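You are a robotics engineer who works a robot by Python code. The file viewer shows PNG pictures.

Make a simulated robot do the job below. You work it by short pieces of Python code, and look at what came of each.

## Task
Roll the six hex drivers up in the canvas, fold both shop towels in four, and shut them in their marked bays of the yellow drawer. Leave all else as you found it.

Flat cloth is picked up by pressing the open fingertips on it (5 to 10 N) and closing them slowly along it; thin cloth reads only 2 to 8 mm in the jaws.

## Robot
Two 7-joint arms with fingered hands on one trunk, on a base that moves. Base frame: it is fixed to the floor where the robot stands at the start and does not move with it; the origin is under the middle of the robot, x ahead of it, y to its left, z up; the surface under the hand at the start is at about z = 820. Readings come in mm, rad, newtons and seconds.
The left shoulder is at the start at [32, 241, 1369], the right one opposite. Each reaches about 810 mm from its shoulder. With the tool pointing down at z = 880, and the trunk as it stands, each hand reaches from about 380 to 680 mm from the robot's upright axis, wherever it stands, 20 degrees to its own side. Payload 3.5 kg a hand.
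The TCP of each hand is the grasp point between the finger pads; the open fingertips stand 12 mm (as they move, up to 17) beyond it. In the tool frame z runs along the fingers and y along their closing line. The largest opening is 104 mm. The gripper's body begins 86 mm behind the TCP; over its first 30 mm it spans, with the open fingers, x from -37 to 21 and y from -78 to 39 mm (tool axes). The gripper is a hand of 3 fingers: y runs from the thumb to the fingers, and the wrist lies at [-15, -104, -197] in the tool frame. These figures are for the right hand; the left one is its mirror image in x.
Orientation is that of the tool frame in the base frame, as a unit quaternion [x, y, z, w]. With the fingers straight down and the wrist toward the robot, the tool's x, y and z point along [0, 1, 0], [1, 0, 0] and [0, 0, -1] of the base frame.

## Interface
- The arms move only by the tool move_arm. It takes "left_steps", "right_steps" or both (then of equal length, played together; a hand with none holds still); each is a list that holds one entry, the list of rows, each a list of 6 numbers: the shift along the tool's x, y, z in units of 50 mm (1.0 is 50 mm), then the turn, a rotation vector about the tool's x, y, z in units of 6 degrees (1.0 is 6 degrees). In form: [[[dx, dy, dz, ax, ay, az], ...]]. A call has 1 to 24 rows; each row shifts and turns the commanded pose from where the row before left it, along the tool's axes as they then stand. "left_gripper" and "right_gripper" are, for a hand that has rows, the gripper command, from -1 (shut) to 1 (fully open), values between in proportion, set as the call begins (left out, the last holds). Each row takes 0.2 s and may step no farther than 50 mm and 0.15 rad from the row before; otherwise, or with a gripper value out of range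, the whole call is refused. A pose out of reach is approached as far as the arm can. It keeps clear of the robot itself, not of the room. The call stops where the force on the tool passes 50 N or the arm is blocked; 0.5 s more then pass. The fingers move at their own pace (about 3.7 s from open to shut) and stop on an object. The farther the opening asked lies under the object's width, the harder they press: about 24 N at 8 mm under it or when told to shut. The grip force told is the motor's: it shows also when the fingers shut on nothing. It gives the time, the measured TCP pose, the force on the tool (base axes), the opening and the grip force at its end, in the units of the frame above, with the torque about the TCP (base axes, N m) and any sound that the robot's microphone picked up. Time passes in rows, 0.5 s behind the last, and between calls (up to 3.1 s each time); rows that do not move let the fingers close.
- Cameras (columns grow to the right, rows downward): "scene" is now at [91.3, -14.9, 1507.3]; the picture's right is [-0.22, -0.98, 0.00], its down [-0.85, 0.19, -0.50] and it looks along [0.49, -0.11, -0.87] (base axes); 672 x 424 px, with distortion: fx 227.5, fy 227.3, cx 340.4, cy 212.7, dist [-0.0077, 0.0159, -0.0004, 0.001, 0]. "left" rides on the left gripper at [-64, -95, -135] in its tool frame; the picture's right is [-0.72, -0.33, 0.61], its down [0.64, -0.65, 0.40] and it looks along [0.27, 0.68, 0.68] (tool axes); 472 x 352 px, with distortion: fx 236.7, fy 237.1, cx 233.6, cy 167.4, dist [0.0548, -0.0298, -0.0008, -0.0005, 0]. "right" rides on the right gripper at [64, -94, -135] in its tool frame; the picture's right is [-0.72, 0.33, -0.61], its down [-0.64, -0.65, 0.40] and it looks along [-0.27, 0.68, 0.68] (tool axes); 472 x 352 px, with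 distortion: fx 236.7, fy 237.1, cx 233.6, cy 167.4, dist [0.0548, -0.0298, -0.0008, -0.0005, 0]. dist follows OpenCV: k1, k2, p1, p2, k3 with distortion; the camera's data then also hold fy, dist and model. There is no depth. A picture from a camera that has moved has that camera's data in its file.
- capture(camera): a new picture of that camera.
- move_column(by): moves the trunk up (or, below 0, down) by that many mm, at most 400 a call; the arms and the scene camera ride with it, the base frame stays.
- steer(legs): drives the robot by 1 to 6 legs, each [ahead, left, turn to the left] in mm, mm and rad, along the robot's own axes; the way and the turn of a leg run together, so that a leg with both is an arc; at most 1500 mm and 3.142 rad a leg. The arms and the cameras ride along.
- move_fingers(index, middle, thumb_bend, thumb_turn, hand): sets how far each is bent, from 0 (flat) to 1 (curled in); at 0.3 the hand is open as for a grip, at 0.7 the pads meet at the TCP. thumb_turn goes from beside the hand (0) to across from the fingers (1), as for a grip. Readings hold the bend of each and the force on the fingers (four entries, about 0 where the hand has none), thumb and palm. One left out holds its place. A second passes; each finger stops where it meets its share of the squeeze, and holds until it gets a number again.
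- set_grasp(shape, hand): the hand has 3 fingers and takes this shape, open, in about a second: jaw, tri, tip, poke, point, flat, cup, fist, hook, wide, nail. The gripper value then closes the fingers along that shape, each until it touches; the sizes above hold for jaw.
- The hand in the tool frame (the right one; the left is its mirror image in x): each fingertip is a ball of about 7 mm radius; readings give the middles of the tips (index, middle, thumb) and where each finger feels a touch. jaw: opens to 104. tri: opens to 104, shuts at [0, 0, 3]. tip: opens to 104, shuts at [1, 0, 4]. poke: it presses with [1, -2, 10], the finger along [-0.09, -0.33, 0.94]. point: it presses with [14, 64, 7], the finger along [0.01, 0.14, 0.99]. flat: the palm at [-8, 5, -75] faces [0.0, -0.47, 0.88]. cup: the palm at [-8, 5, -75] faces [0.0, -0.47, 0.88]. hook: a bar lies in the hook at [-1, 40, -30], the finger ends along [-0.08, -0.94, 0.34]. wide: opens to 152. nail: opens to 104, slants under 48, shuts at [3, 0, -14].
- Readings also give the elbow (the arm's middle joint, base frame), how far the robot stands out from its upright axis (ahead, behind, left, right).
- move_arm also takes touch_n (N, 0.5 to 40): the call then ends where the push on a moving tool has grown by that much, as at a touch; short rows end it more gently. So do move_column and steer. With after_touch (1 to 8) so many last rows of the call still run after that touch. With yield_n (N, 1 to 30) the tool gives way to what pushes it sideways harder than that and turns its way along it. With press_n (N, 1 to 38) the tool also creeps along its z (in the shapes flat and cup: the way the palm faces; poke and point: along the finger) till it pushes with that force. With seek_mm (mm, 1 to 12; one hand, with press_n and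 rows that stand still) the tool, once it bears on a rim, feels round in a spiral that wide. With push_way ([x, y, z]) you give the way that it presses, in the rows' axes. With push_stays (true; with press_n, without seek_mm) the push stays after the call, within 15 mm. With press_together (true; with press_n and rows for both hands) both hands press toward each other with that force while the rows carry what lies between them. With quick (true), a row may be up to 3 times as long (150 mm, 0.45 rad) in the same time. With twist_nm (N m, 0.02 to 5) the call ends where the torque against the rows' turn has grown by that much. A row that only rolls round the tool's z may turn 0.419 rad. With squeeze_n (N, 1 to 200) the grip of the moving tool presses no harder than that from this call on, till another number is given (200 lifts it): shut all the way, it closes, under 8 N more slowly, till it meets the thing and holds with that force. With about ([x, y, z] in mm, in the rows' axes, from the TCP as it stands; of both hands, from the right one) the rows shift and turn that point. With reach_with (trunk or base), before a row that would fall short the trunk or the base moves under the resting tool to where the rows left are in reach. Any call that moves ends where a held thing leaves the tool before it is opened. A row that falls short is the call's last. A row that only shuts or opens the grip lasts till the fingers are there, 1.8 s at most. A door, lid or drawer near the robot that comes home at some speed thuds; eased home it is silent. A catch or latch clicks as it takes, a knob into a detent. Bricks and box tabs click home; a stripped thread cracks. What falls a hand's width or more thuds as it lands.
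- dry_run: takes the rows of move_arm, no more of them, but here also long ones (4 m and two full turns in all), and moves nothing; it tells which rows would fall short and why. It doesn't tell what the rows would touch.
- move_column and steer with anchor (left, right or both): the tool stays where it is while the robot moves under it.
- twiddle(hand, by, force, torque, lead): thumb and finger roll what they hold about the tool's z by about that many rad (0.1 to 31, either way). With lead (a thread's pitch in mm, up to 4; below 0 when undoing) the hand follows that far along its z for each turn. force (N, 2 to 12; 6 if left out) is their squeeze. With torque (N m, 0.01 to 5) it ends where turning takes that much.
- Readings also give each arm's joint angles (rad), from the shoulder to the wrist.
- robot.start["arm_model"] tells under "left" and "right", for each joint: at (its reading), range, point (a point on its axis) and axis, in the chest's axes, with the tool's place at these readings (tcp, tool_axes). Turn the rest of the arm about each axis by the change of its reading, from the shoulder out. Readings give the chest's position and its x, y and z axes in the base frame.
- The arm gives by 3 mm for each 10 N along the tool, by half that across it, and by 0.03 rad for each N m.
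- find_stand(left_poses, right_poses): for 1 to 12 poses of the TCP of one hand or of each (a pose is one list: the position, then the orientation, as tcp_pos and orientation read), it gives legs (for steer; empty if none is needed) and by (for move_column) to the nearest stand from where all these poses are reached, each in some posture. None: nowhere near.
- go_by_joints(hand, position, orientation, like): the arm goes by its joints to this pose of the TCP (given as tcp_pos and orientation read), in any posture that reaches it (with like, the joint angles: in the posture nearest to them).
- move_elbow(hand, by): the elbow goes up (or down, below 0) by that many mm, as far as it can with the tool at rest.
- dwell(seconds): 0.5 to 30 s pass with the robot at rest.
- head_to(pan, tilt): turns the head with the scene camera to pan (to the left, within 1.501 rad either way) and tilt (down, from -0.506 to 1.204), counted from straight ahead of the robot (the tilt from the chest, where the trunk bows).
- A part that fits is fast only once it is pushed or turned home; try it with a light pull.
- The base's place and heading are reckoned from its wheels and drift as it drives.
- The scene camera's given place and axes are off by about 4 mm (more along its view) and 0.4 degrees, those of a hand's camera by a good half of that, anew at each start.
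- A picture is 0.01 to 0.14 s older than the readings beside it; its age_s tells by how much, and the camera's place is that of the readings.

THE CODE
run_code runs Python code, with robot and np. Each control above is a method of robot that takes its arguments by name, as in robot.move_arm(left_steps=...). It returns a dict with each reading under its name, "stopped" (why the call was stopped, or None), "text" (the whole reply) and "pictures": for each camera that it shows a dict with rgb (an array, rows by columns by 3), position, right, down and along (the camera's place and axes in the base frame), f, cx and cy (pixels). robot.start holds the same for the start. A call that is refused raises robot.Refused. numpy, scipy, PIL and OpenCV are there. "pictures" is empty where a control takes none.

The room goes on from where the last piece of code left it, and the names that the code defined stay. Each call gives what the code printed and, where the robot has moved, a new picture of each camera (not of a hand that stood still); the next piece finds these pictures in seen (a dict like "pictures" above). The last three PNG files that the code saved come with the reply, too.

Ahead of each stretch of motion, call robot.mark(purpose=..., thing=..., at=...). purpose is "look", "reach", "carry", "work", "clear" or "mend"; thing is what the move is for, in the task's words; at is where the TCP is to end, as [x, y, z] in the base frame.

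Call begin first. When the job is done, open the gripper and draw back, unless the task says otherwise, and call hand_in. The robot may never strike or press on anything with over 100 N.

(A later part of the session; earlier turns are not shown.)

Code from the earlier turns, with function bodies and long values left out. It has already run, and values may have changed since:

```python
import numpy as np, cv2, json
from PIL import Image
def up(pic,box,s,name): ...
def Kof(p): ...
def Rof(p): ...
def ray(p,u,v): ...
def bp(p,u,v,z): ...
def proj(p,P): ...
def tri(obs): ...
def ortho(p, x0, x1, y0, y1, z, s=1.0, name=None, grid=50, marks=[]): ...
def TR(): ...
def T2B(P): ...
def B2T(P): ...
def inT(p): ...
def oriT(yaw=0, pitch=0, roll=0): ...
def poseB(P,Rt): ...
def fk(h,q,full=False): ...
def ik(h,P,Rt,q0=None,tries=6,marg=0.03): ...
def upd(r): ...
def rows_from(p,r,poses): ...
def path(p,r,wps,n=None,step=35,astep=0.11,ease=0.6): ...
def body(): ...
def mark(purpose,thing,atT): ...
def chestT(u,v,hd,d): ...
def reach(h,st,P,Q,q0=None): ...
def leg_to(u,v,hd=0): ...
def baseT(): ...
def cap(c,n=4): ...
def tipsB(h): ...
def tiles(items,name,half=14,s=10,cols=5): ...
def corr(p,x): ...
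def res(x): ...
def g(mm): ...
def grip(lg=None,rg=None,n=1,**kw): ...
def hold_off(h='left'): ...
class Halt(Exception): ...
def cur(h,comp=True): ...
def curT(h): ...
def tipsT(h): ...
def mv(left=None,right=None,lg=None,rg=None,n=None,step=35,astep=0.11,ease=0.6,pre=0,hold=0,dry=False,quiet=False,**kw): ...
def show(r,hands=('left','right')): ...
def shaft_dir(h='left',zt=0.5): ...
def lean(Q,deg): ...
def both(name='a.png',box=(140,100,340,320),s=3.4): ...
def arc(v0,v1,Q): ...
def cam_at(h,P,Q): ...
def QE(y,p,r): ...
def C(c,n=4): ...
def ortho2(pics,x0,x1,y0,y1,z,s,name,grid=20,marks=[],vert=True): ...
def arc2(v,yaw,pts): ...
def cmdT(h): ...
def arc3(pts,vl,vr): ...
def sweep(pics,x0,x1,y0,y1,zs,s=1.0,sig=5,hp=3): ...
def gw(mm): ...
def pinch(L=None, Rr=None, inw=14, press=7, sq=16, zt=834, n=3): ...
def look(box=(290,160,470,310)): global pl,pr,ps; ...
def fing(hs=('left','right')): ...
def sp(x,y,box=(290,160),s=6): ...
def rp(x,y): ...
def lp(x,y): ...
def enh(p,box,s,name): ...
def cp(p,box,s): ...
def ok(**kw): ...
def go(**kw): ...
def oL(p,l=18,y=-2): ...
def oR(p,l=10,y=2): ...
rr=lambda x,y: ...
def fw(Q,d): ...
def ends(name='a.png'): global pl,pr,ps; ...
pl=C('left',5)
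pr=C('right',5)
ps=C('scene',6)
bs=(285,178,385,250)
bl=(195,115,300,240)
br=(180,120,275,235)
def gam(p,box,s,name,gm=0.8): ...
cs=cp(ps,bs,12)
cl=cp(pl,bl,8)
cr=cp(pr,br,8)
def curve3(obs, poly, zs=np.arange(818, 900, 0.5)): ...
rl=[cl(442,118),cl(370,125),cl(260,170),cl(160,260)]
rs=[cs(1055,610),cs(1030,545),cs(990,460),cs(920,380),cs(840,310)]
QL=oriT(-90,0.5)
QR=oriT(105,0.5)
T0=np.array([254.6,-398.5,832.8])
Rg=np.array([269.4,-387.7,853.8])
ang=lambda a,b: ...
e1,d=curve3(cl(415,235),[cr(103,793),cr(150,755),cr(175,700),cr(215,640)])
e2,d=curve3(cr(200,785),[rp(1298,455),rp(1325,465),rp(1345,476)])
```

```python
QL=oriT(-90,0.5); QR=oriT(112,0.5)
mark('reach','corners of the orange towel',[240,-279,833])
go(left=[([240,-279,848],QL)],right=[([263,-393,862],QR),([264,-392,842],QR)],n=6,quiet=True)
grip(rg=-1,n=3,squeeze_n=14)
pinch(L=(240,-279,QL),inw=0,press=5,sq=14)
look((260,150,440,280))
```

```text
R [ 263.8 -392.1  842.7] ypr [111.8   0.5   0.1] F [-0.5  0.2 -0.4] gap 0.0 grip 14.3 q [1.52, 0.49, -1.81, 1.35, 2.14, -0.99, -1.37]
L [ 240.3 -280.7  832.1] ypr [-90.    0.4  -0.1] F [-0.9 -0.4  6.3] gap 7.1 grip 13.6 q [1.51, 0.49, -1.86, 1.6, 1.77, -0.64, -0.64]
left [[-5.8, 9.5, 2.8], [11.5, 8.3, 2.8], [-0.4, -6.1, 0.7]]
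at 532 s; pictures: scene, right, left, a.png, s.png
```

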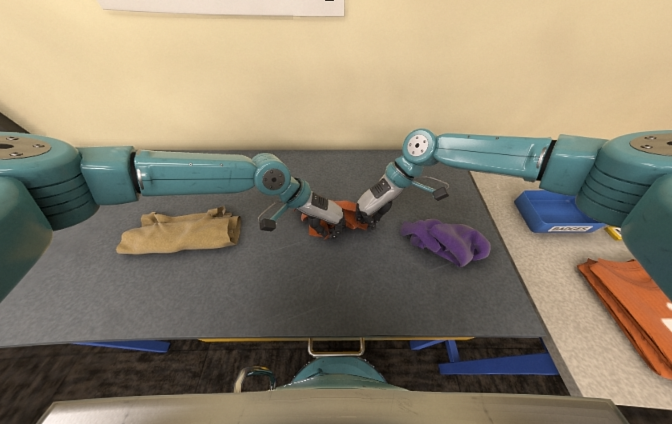

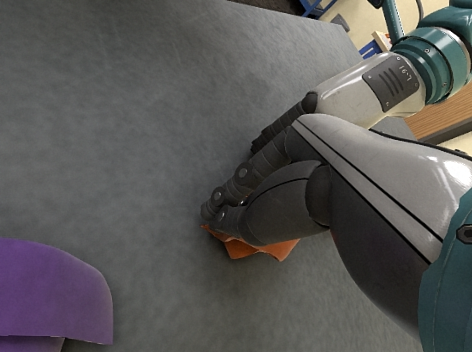

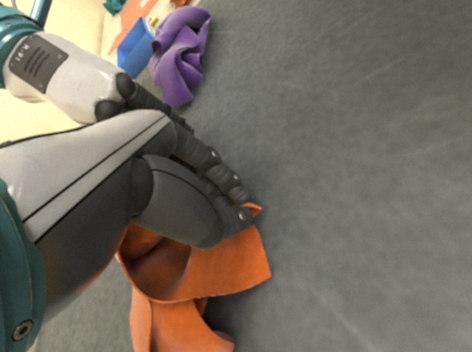

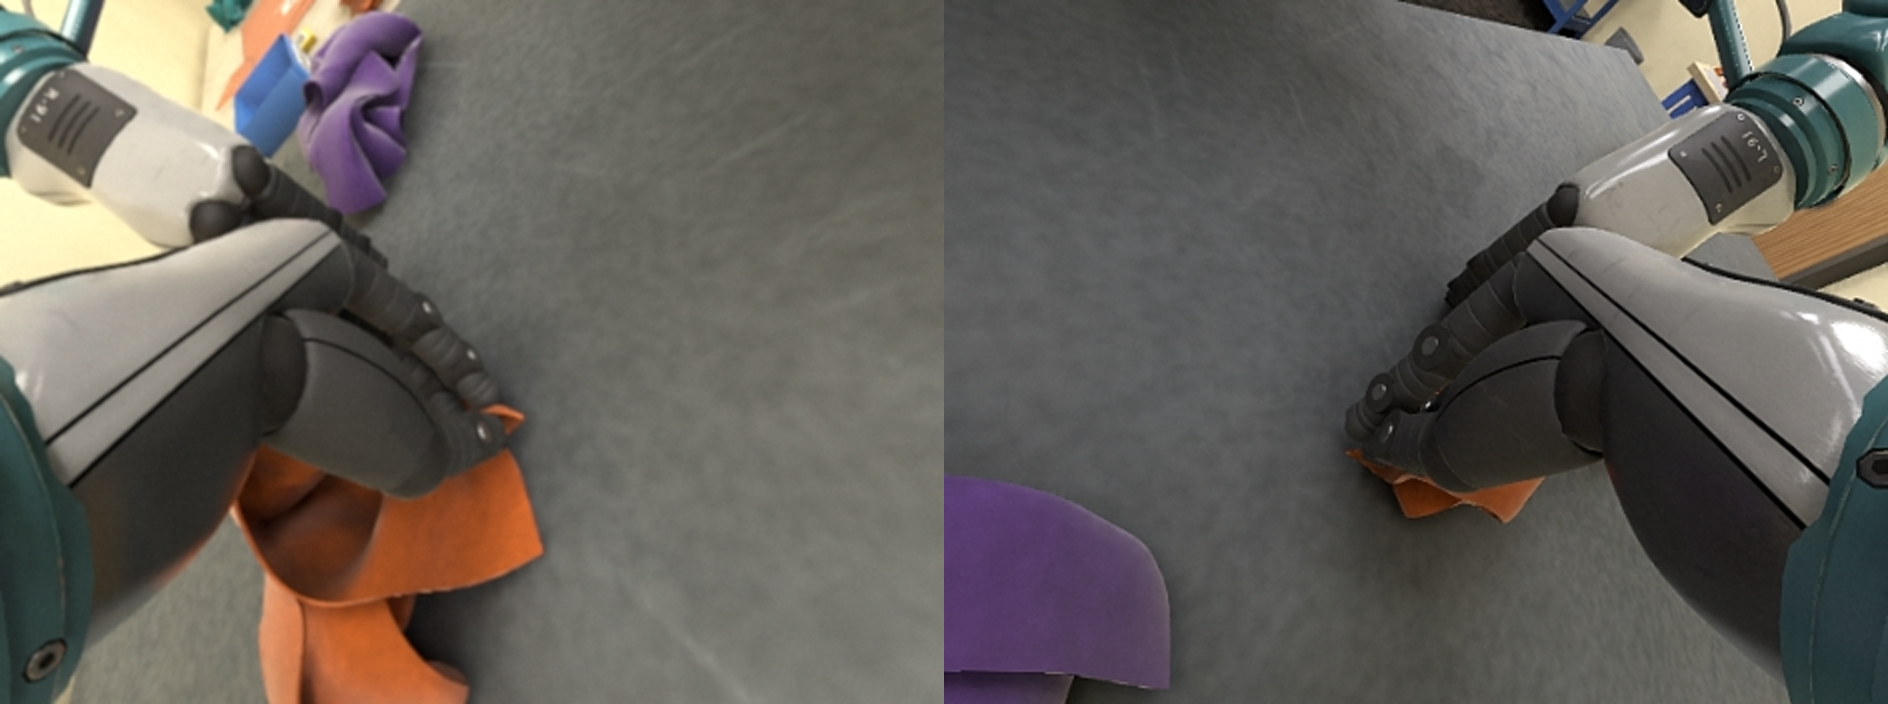

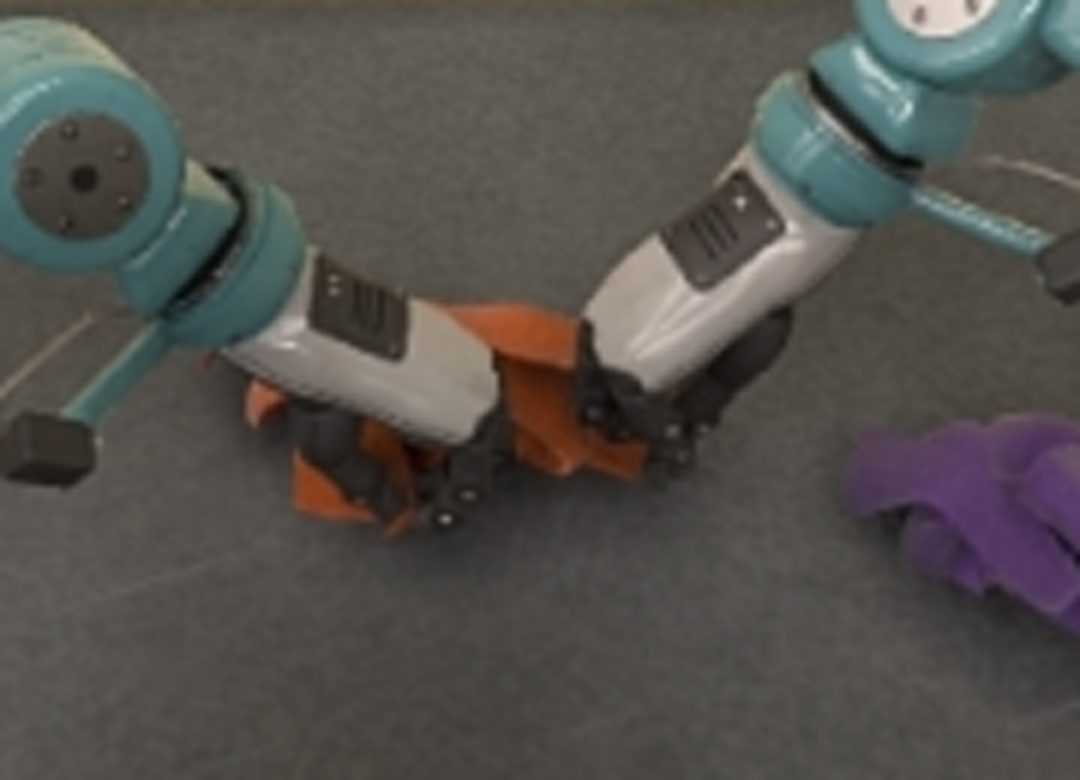

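```python
mark('work','spread the orange towel',[235,-225,980])
go(left=[([238,-275,870],QL),([236,-245,930],QL),([235,-225,980],QL)],right=[([262,-392,878],QR),([250,-392,932],oriT(104,0.5)),([240,-392,980],oriT(95,0.5))],n=10)
look((240,110,440,280))
```

```text
L [ 234.5 -223.8  979.1] ypr [-90.    0.6  -0.3] F [-0.3  0.3 -0.9] gap 6.9 grip 14.0 q [1.78, 0.73, -1.74, 1.84, 1.95, -0.89, -0.61]
R [ 239.9 -391.6  979.3] ypr [95.3  0.5 -0.2] F [-0.6 -0.6 -0.8] gap 0.0 grip 13.7 q [1.85, 0.69, -1.84, 1.78, 2.09, -0.88, -0.79]
at 535 s; pictures: scene, right, left, a.png, s.png
```

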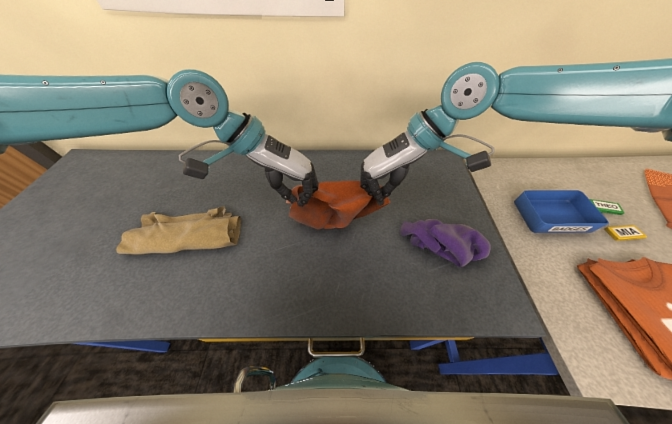

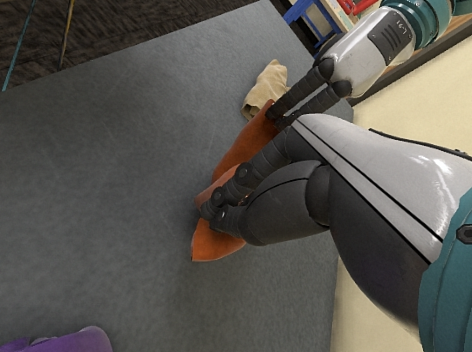

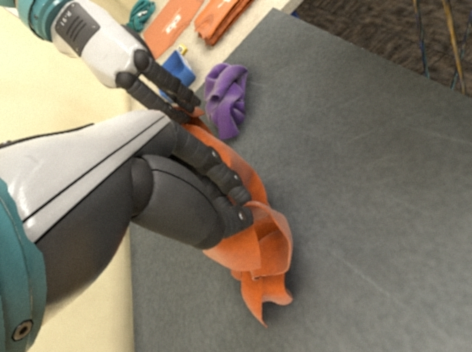

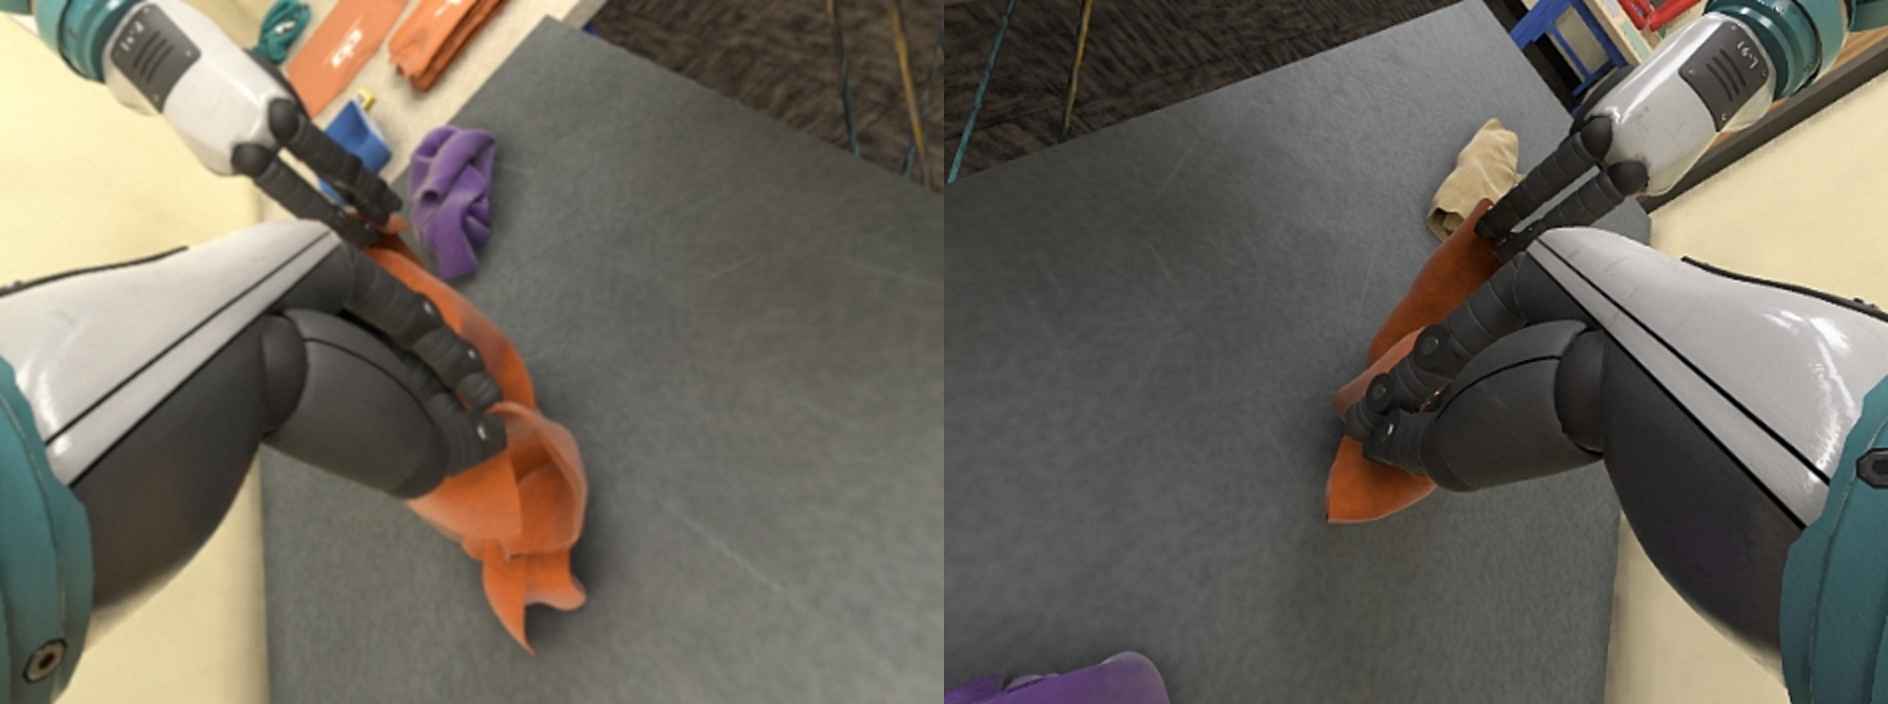

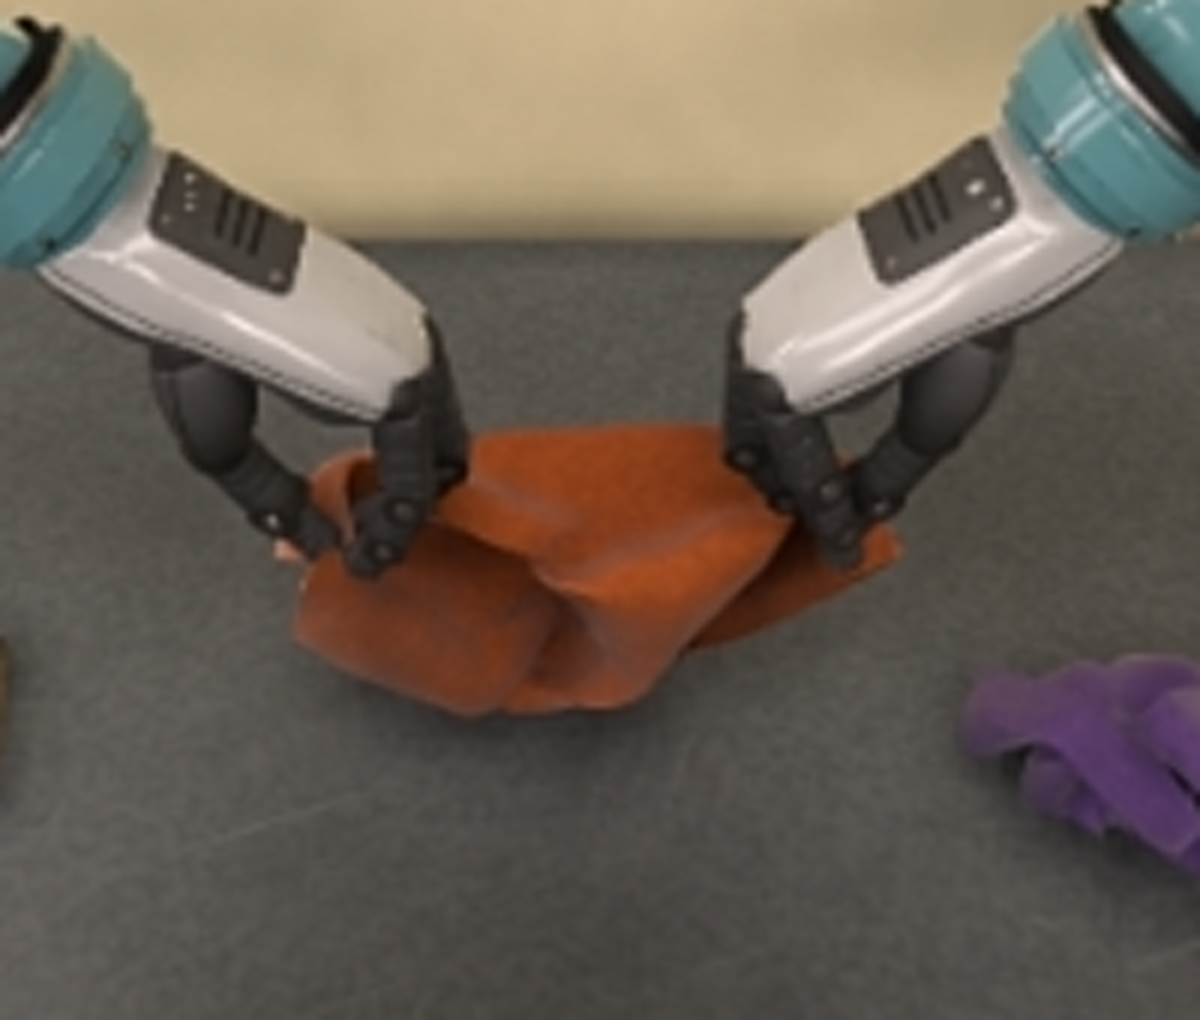

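```python
mark('work','spread the orange towel',[275,-212,1130])
go(left=[([275,-212,1130],oriT(-90,-8))],right=[([275,-400,1130],oriT(90,-8))],n=8)
look((230,40,450,260))
```

```text
L [ 274.2 -211.7 1130.3] ypr [-90.   -7.9   0.2] F [-0.6 -0.4 -0.4] gap 6.9 grip 13.8 q [1.93, 0.73, -1.52, 1.6, 2.25, -1.16, -0.74]
R [ 275.9 -399.9 1130.1] ypr [90.  -8.   0.1] F [-0.1 -0.5 -0.4] gap 0.0 grip 13.7 q [2.02, 0.72, -1.66, 1.59, 2.35, -1.1, -0.8]
at 537 s; pictures: scene, right, left, a.png, s.png
```

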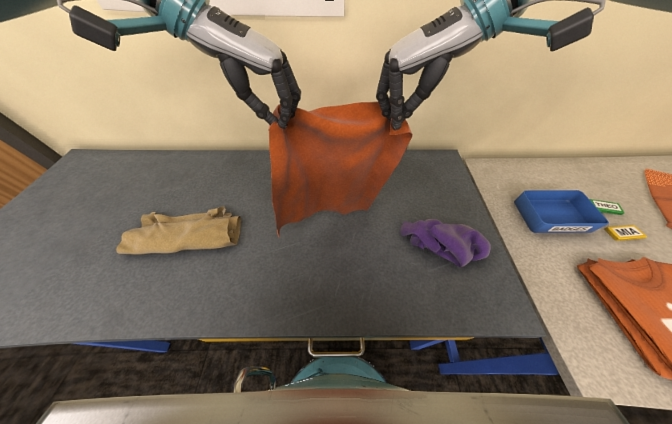

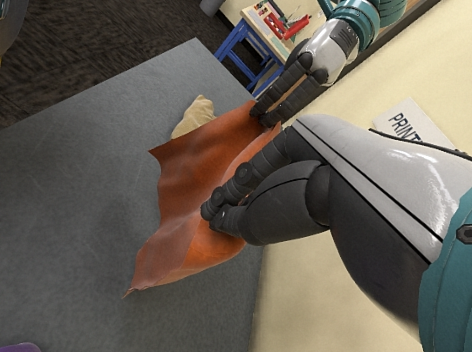

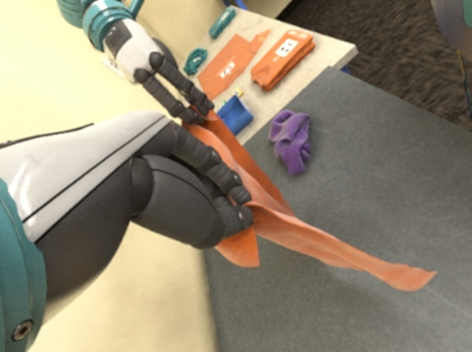

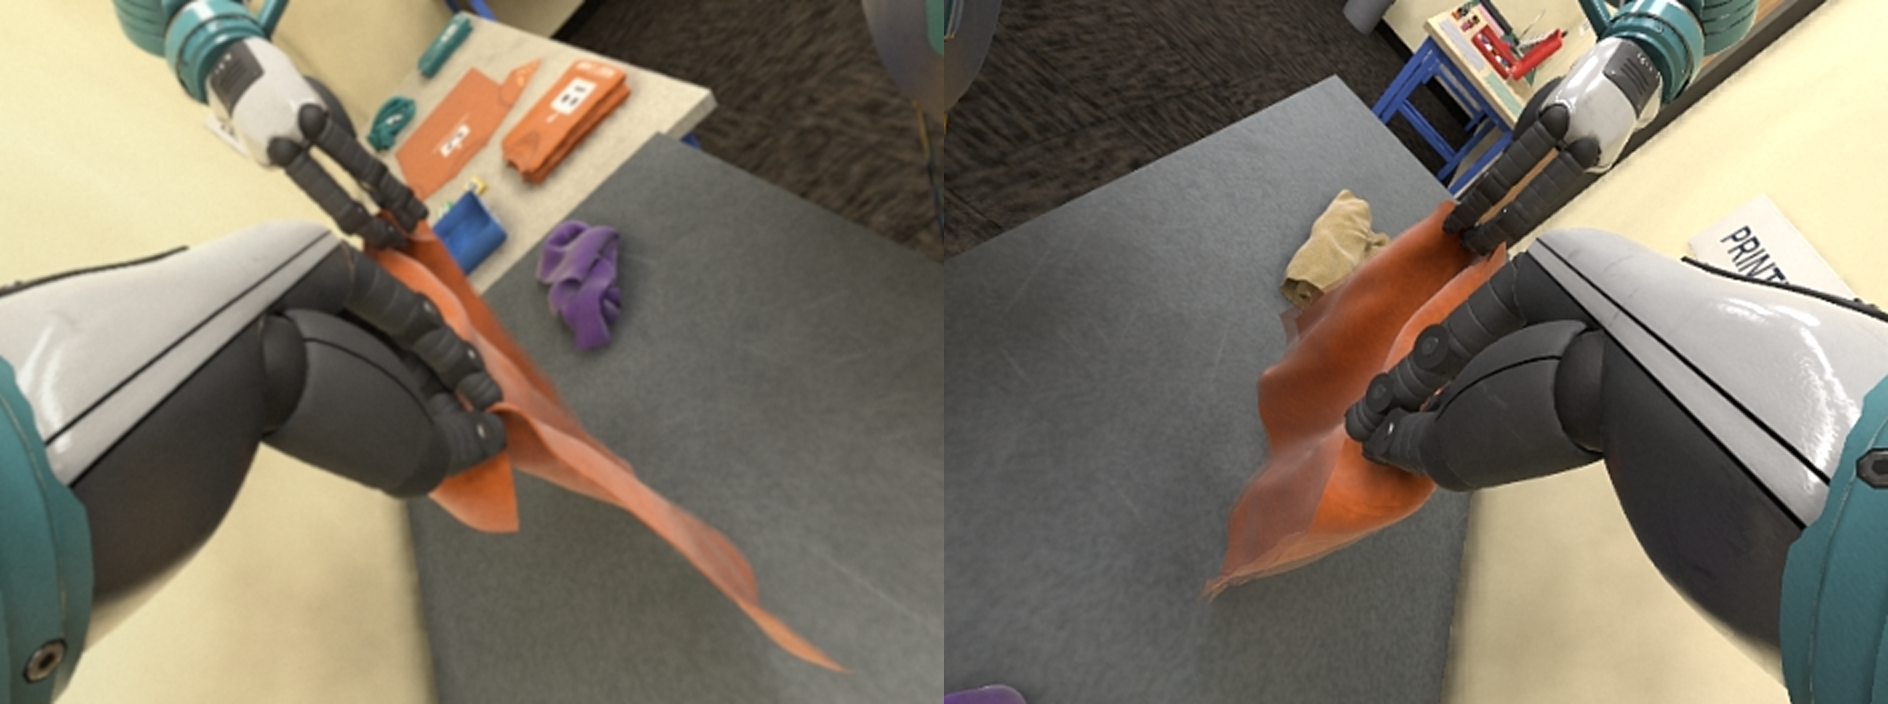

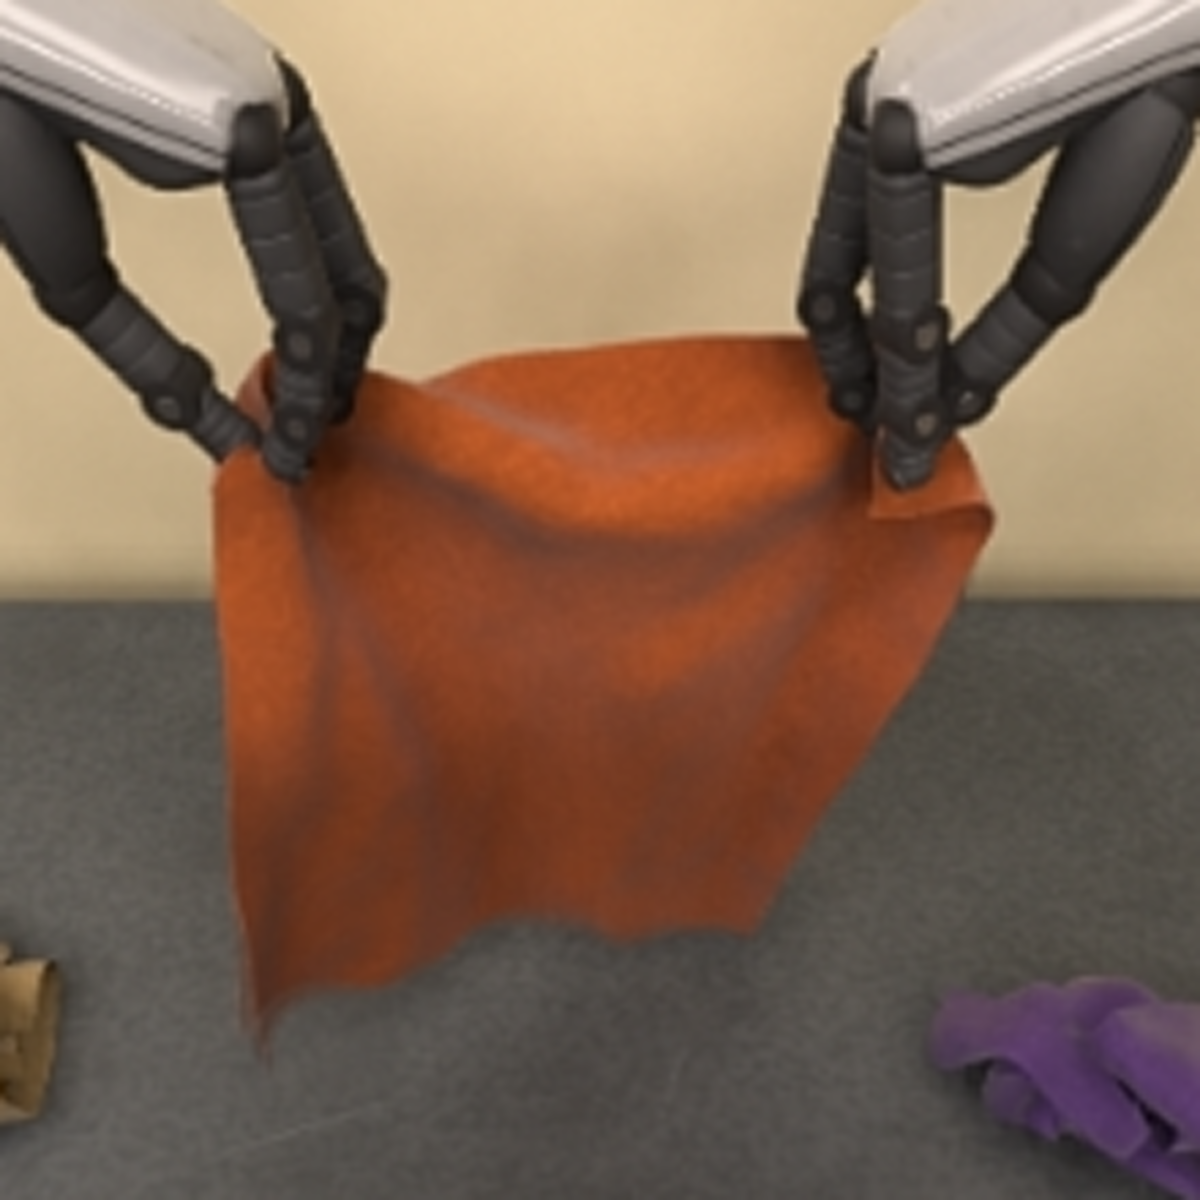

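```python
r=upd(robot.dwell(seconds=1.0))
pl=C('left',1); pr=C('right',1); ps=C('scene',1)
Image.fromarray(np.hstack([cv2.resize(pl['rgb'],None,fx=2,fy=2,interpolation=cv2.INTER_CUBIC),cv2.resize(pr['rgb'],None,fx=2,fy=2,interpolation=cv2.INTER_CUBIC)])).save('a.png')
up(ps,(230,60,450,260),5,'s.png')
```

```text
at 541 s; pictures: scene, a.png, s.png
```

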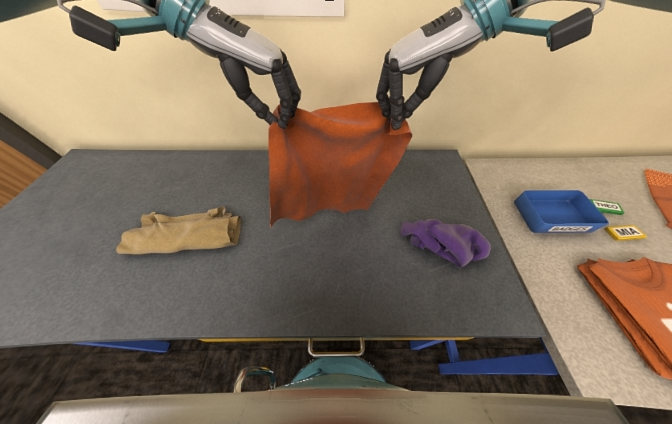

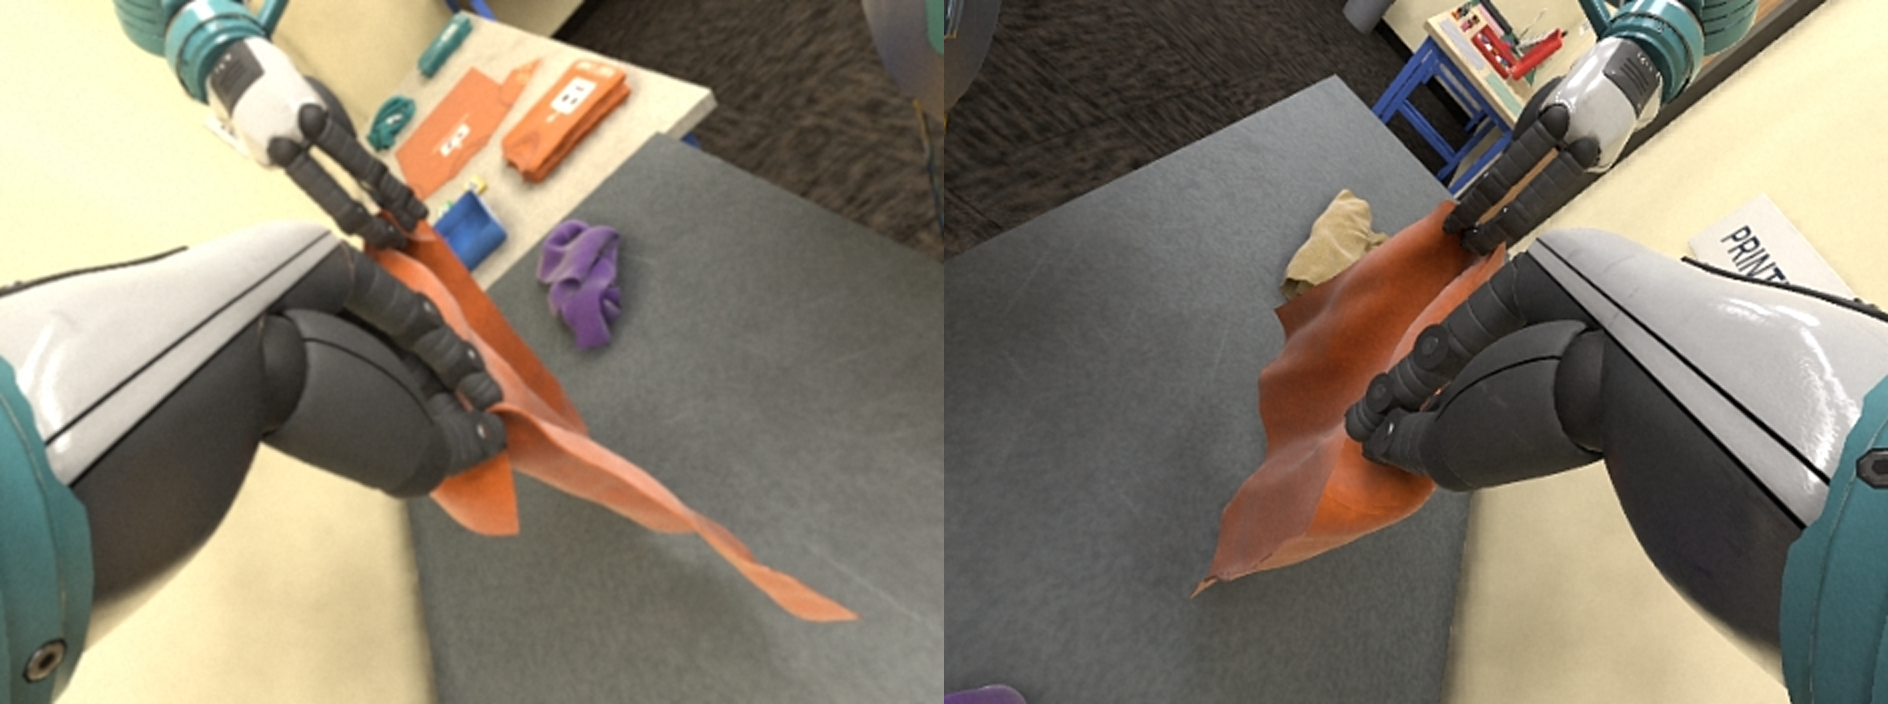

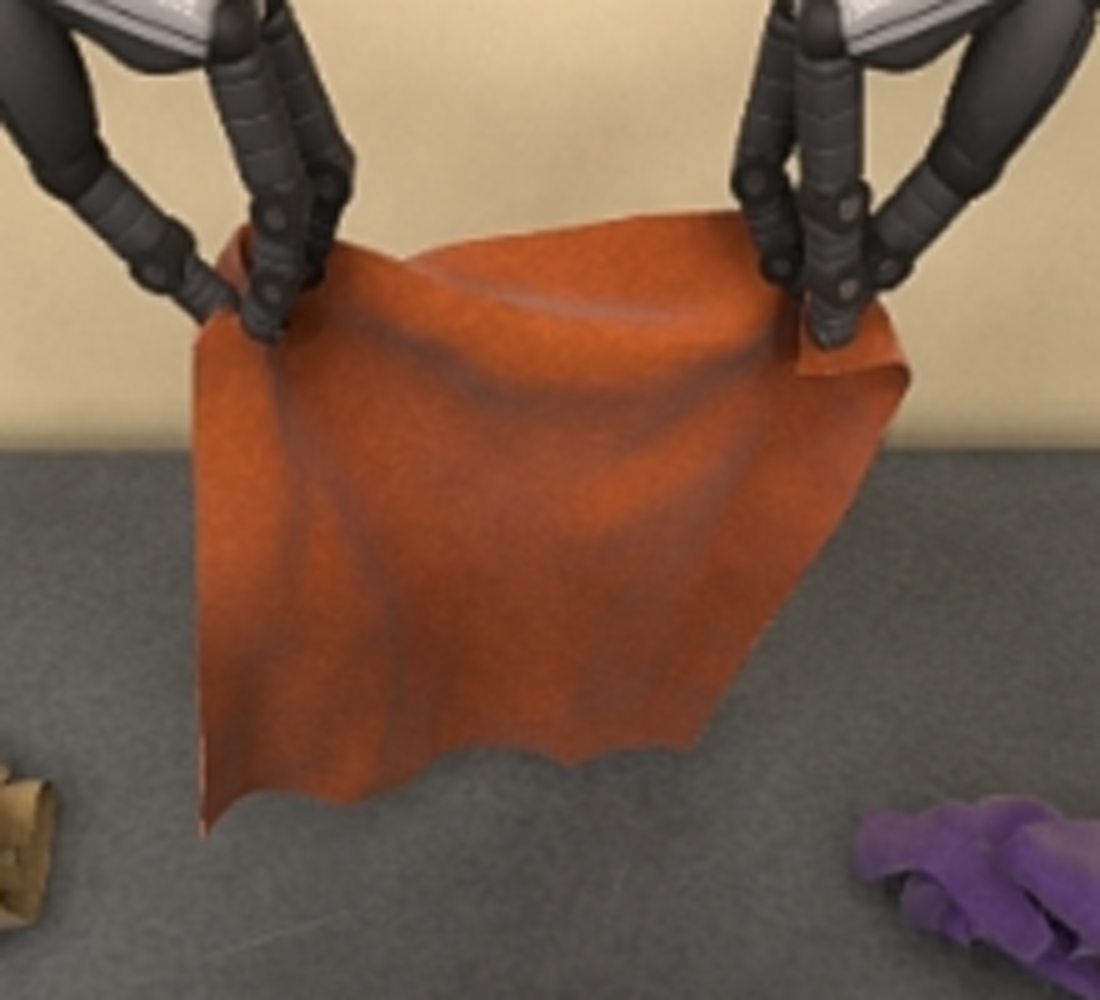

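```python
cs=cp(ps,(230,60,450,260),5)
BL=tri([cs(203,838),lp(858,617),rp(1276,309)]); BR=tri([cs(693,748),rp(1192,598)]); print(BL,BR)
print(np.linalg.norm(BL[0]-BR[0]), np.linalg.norm(BL[0]-curT('left')[0]), np.linalg.norm(BR[0]-curT('right')[0]))
print('TL',[ (z,bp(*lp(518,534),z)) for z in (1060,1080,1100)])
print(tri([lp(518,534),rp(1505,247)]))
```

```text
(array([ 225.2, -151.7,  890.8]), [[0.2, -1.1], [2.1, 0.8], [-0.9, 0.2]]) (array([ 316.8, -390.1,  836.3]), [[-0.7, -0.7], [-2.0, 0.8]])
261.168485046988 251.57392027682508 296.7010987763158
TL [(1060, array([ 312.7, -205.5, 1060. ])), (1080, array([ 301.8, -193.8, 1080. ])), (1100, array([ 290.9, -182. , 1100. ]))]
(array([ 301.5, -178.6, 1117.1]), [[-24.1, 6.7], [-11.0, -3.7]])
at 541 s; pictures: none, as the robot has not moved
```

```python
mark('work','spread the orange towel',[65,-140,1092])
QL=oriT(-90,-10); QR=oriT(90,-10)
go(left=[([180,-165,1112],QL),([65,-148,1095],QL)],right=[([180,-400,1145],QR),([68,-398,1143],QR)],n=14)
look((150,60,530,380))
```

```text
L [  64.1 -149.8 1094.7] ypr [-90.1 -10.3   0. ] F [-0.2 -5.4  0.9] gap 7.6 grip 13.7 q [1.92, 1.39, -1.46, 2.5, 2.24, -0.99, -0.52]
R [  67.7 -397.9 1142.2] ypr [ 90.2 -10.1   0.2] F [ 0.   6.2 -1.8] gap 0.0 grip 14.2 q [2.24, 1.08, -1.62, 2.43, 2.26, -0.85, -0.28]
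at 545 s; pictures: scene, right, left, a.png, s.png
```

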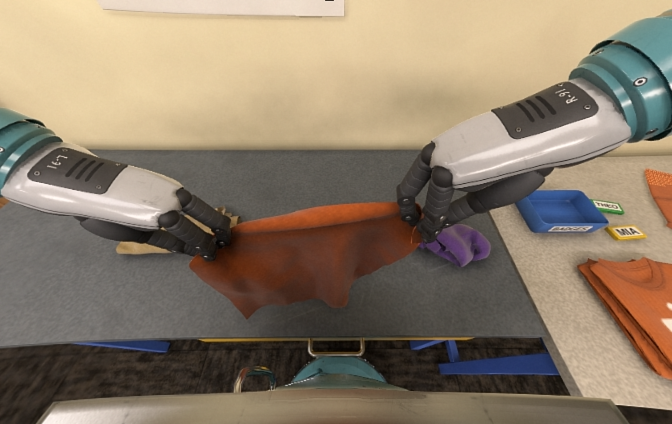

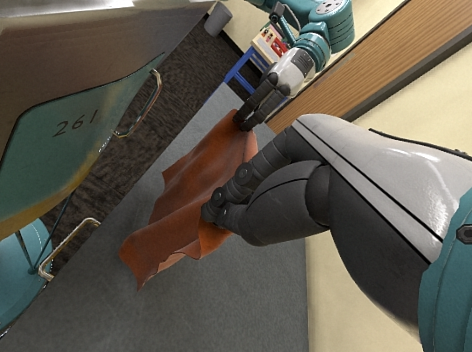

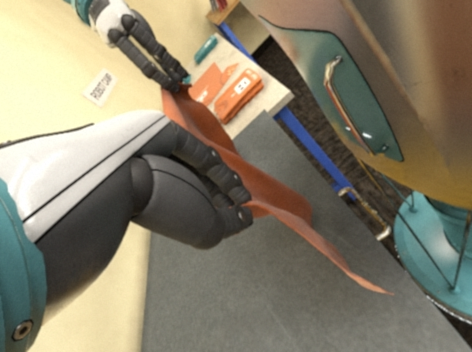

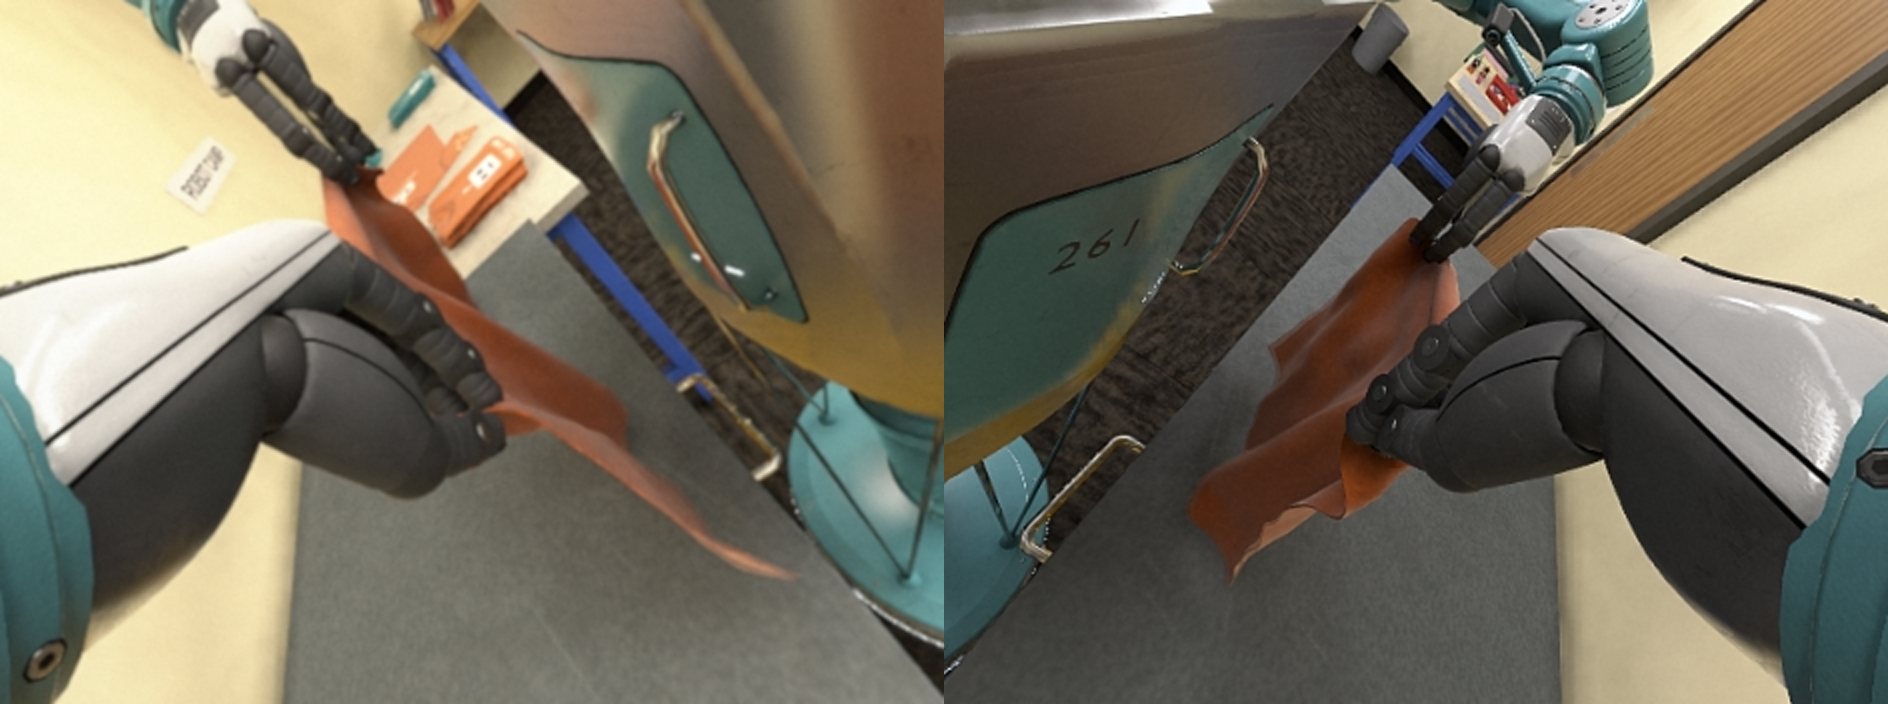

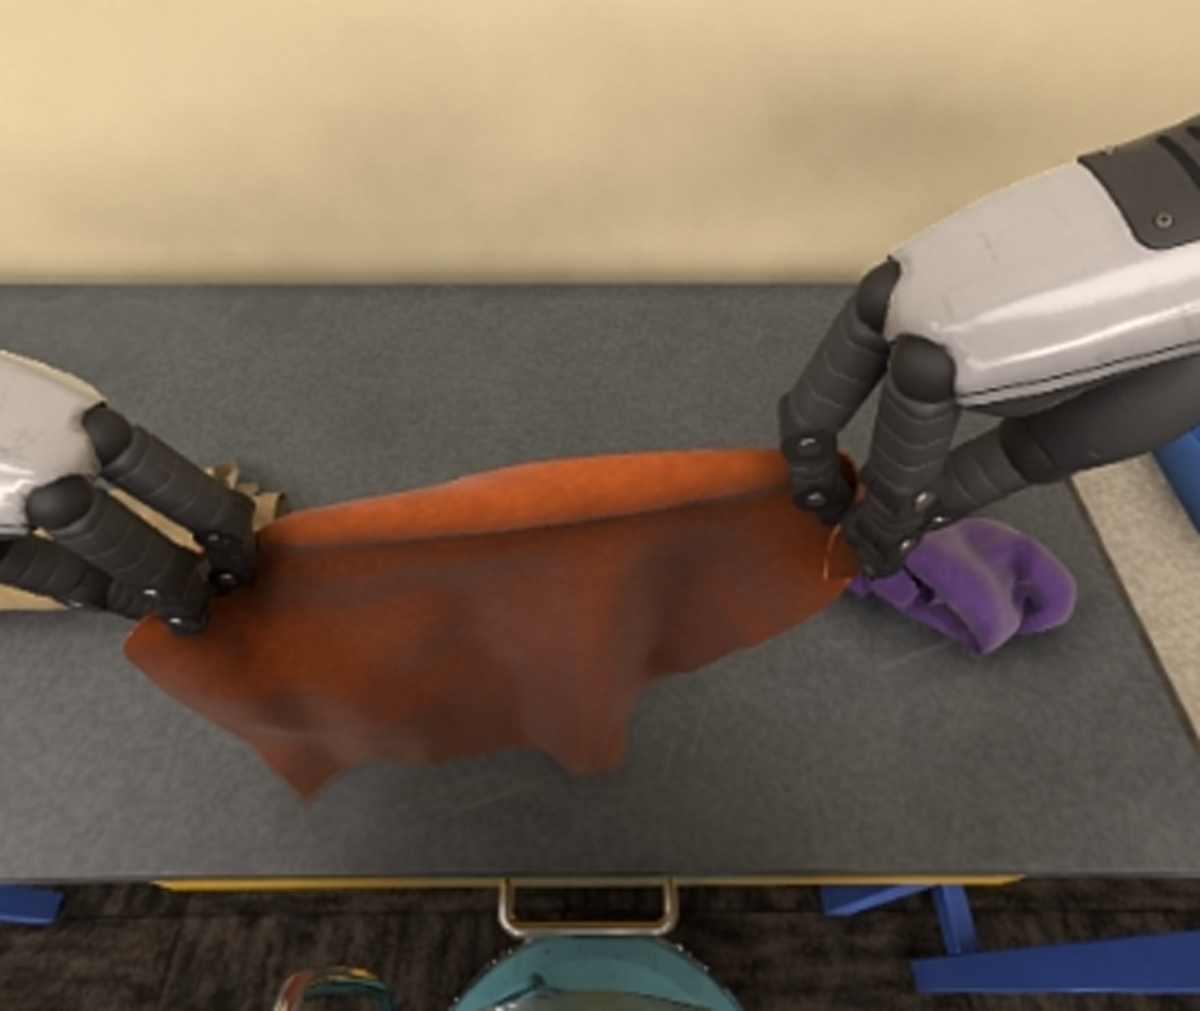

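```python
mark('work','spread the orange towel',[345,-150,846])
Qa=oriT(-90,-6); Qb=oriT(90,-6)
go(left=[([130,-153,1045],QL),([240,-152,945],Qa),([325,-151,862],oriT(-88,0)),([345,-150,846],oriT(-86,0.5))],
   right=[([136,-392,1090],QR),([262,-391,972],Qb),([372,-388,868],oriT(84,0)),([400,-386,846],oriT(78,0.5))],n=20)
look((200,130,480,340))
```

```text
L [ 346.1 -150.   846.1] ypr [-86.4   0.5   0.1] F [ 0.3 -4.1 -0.2] gap 7.6 grip 14.5 q [1.46, 0.58, -1.68, 1.14, 2.1, -0.95, -1.22]
R [ 398.9 -384.1  846.6] ypr [78.4  0.5  0.3] F [-1.5  4.3 -0.3] gap 0.0 grip 14.4 q [1.49, 0.25, -1.75, 0.75, 2.2, -0.91, -1.14]
at 550 s; pictures: scene, right, left, a.png, s.png
```

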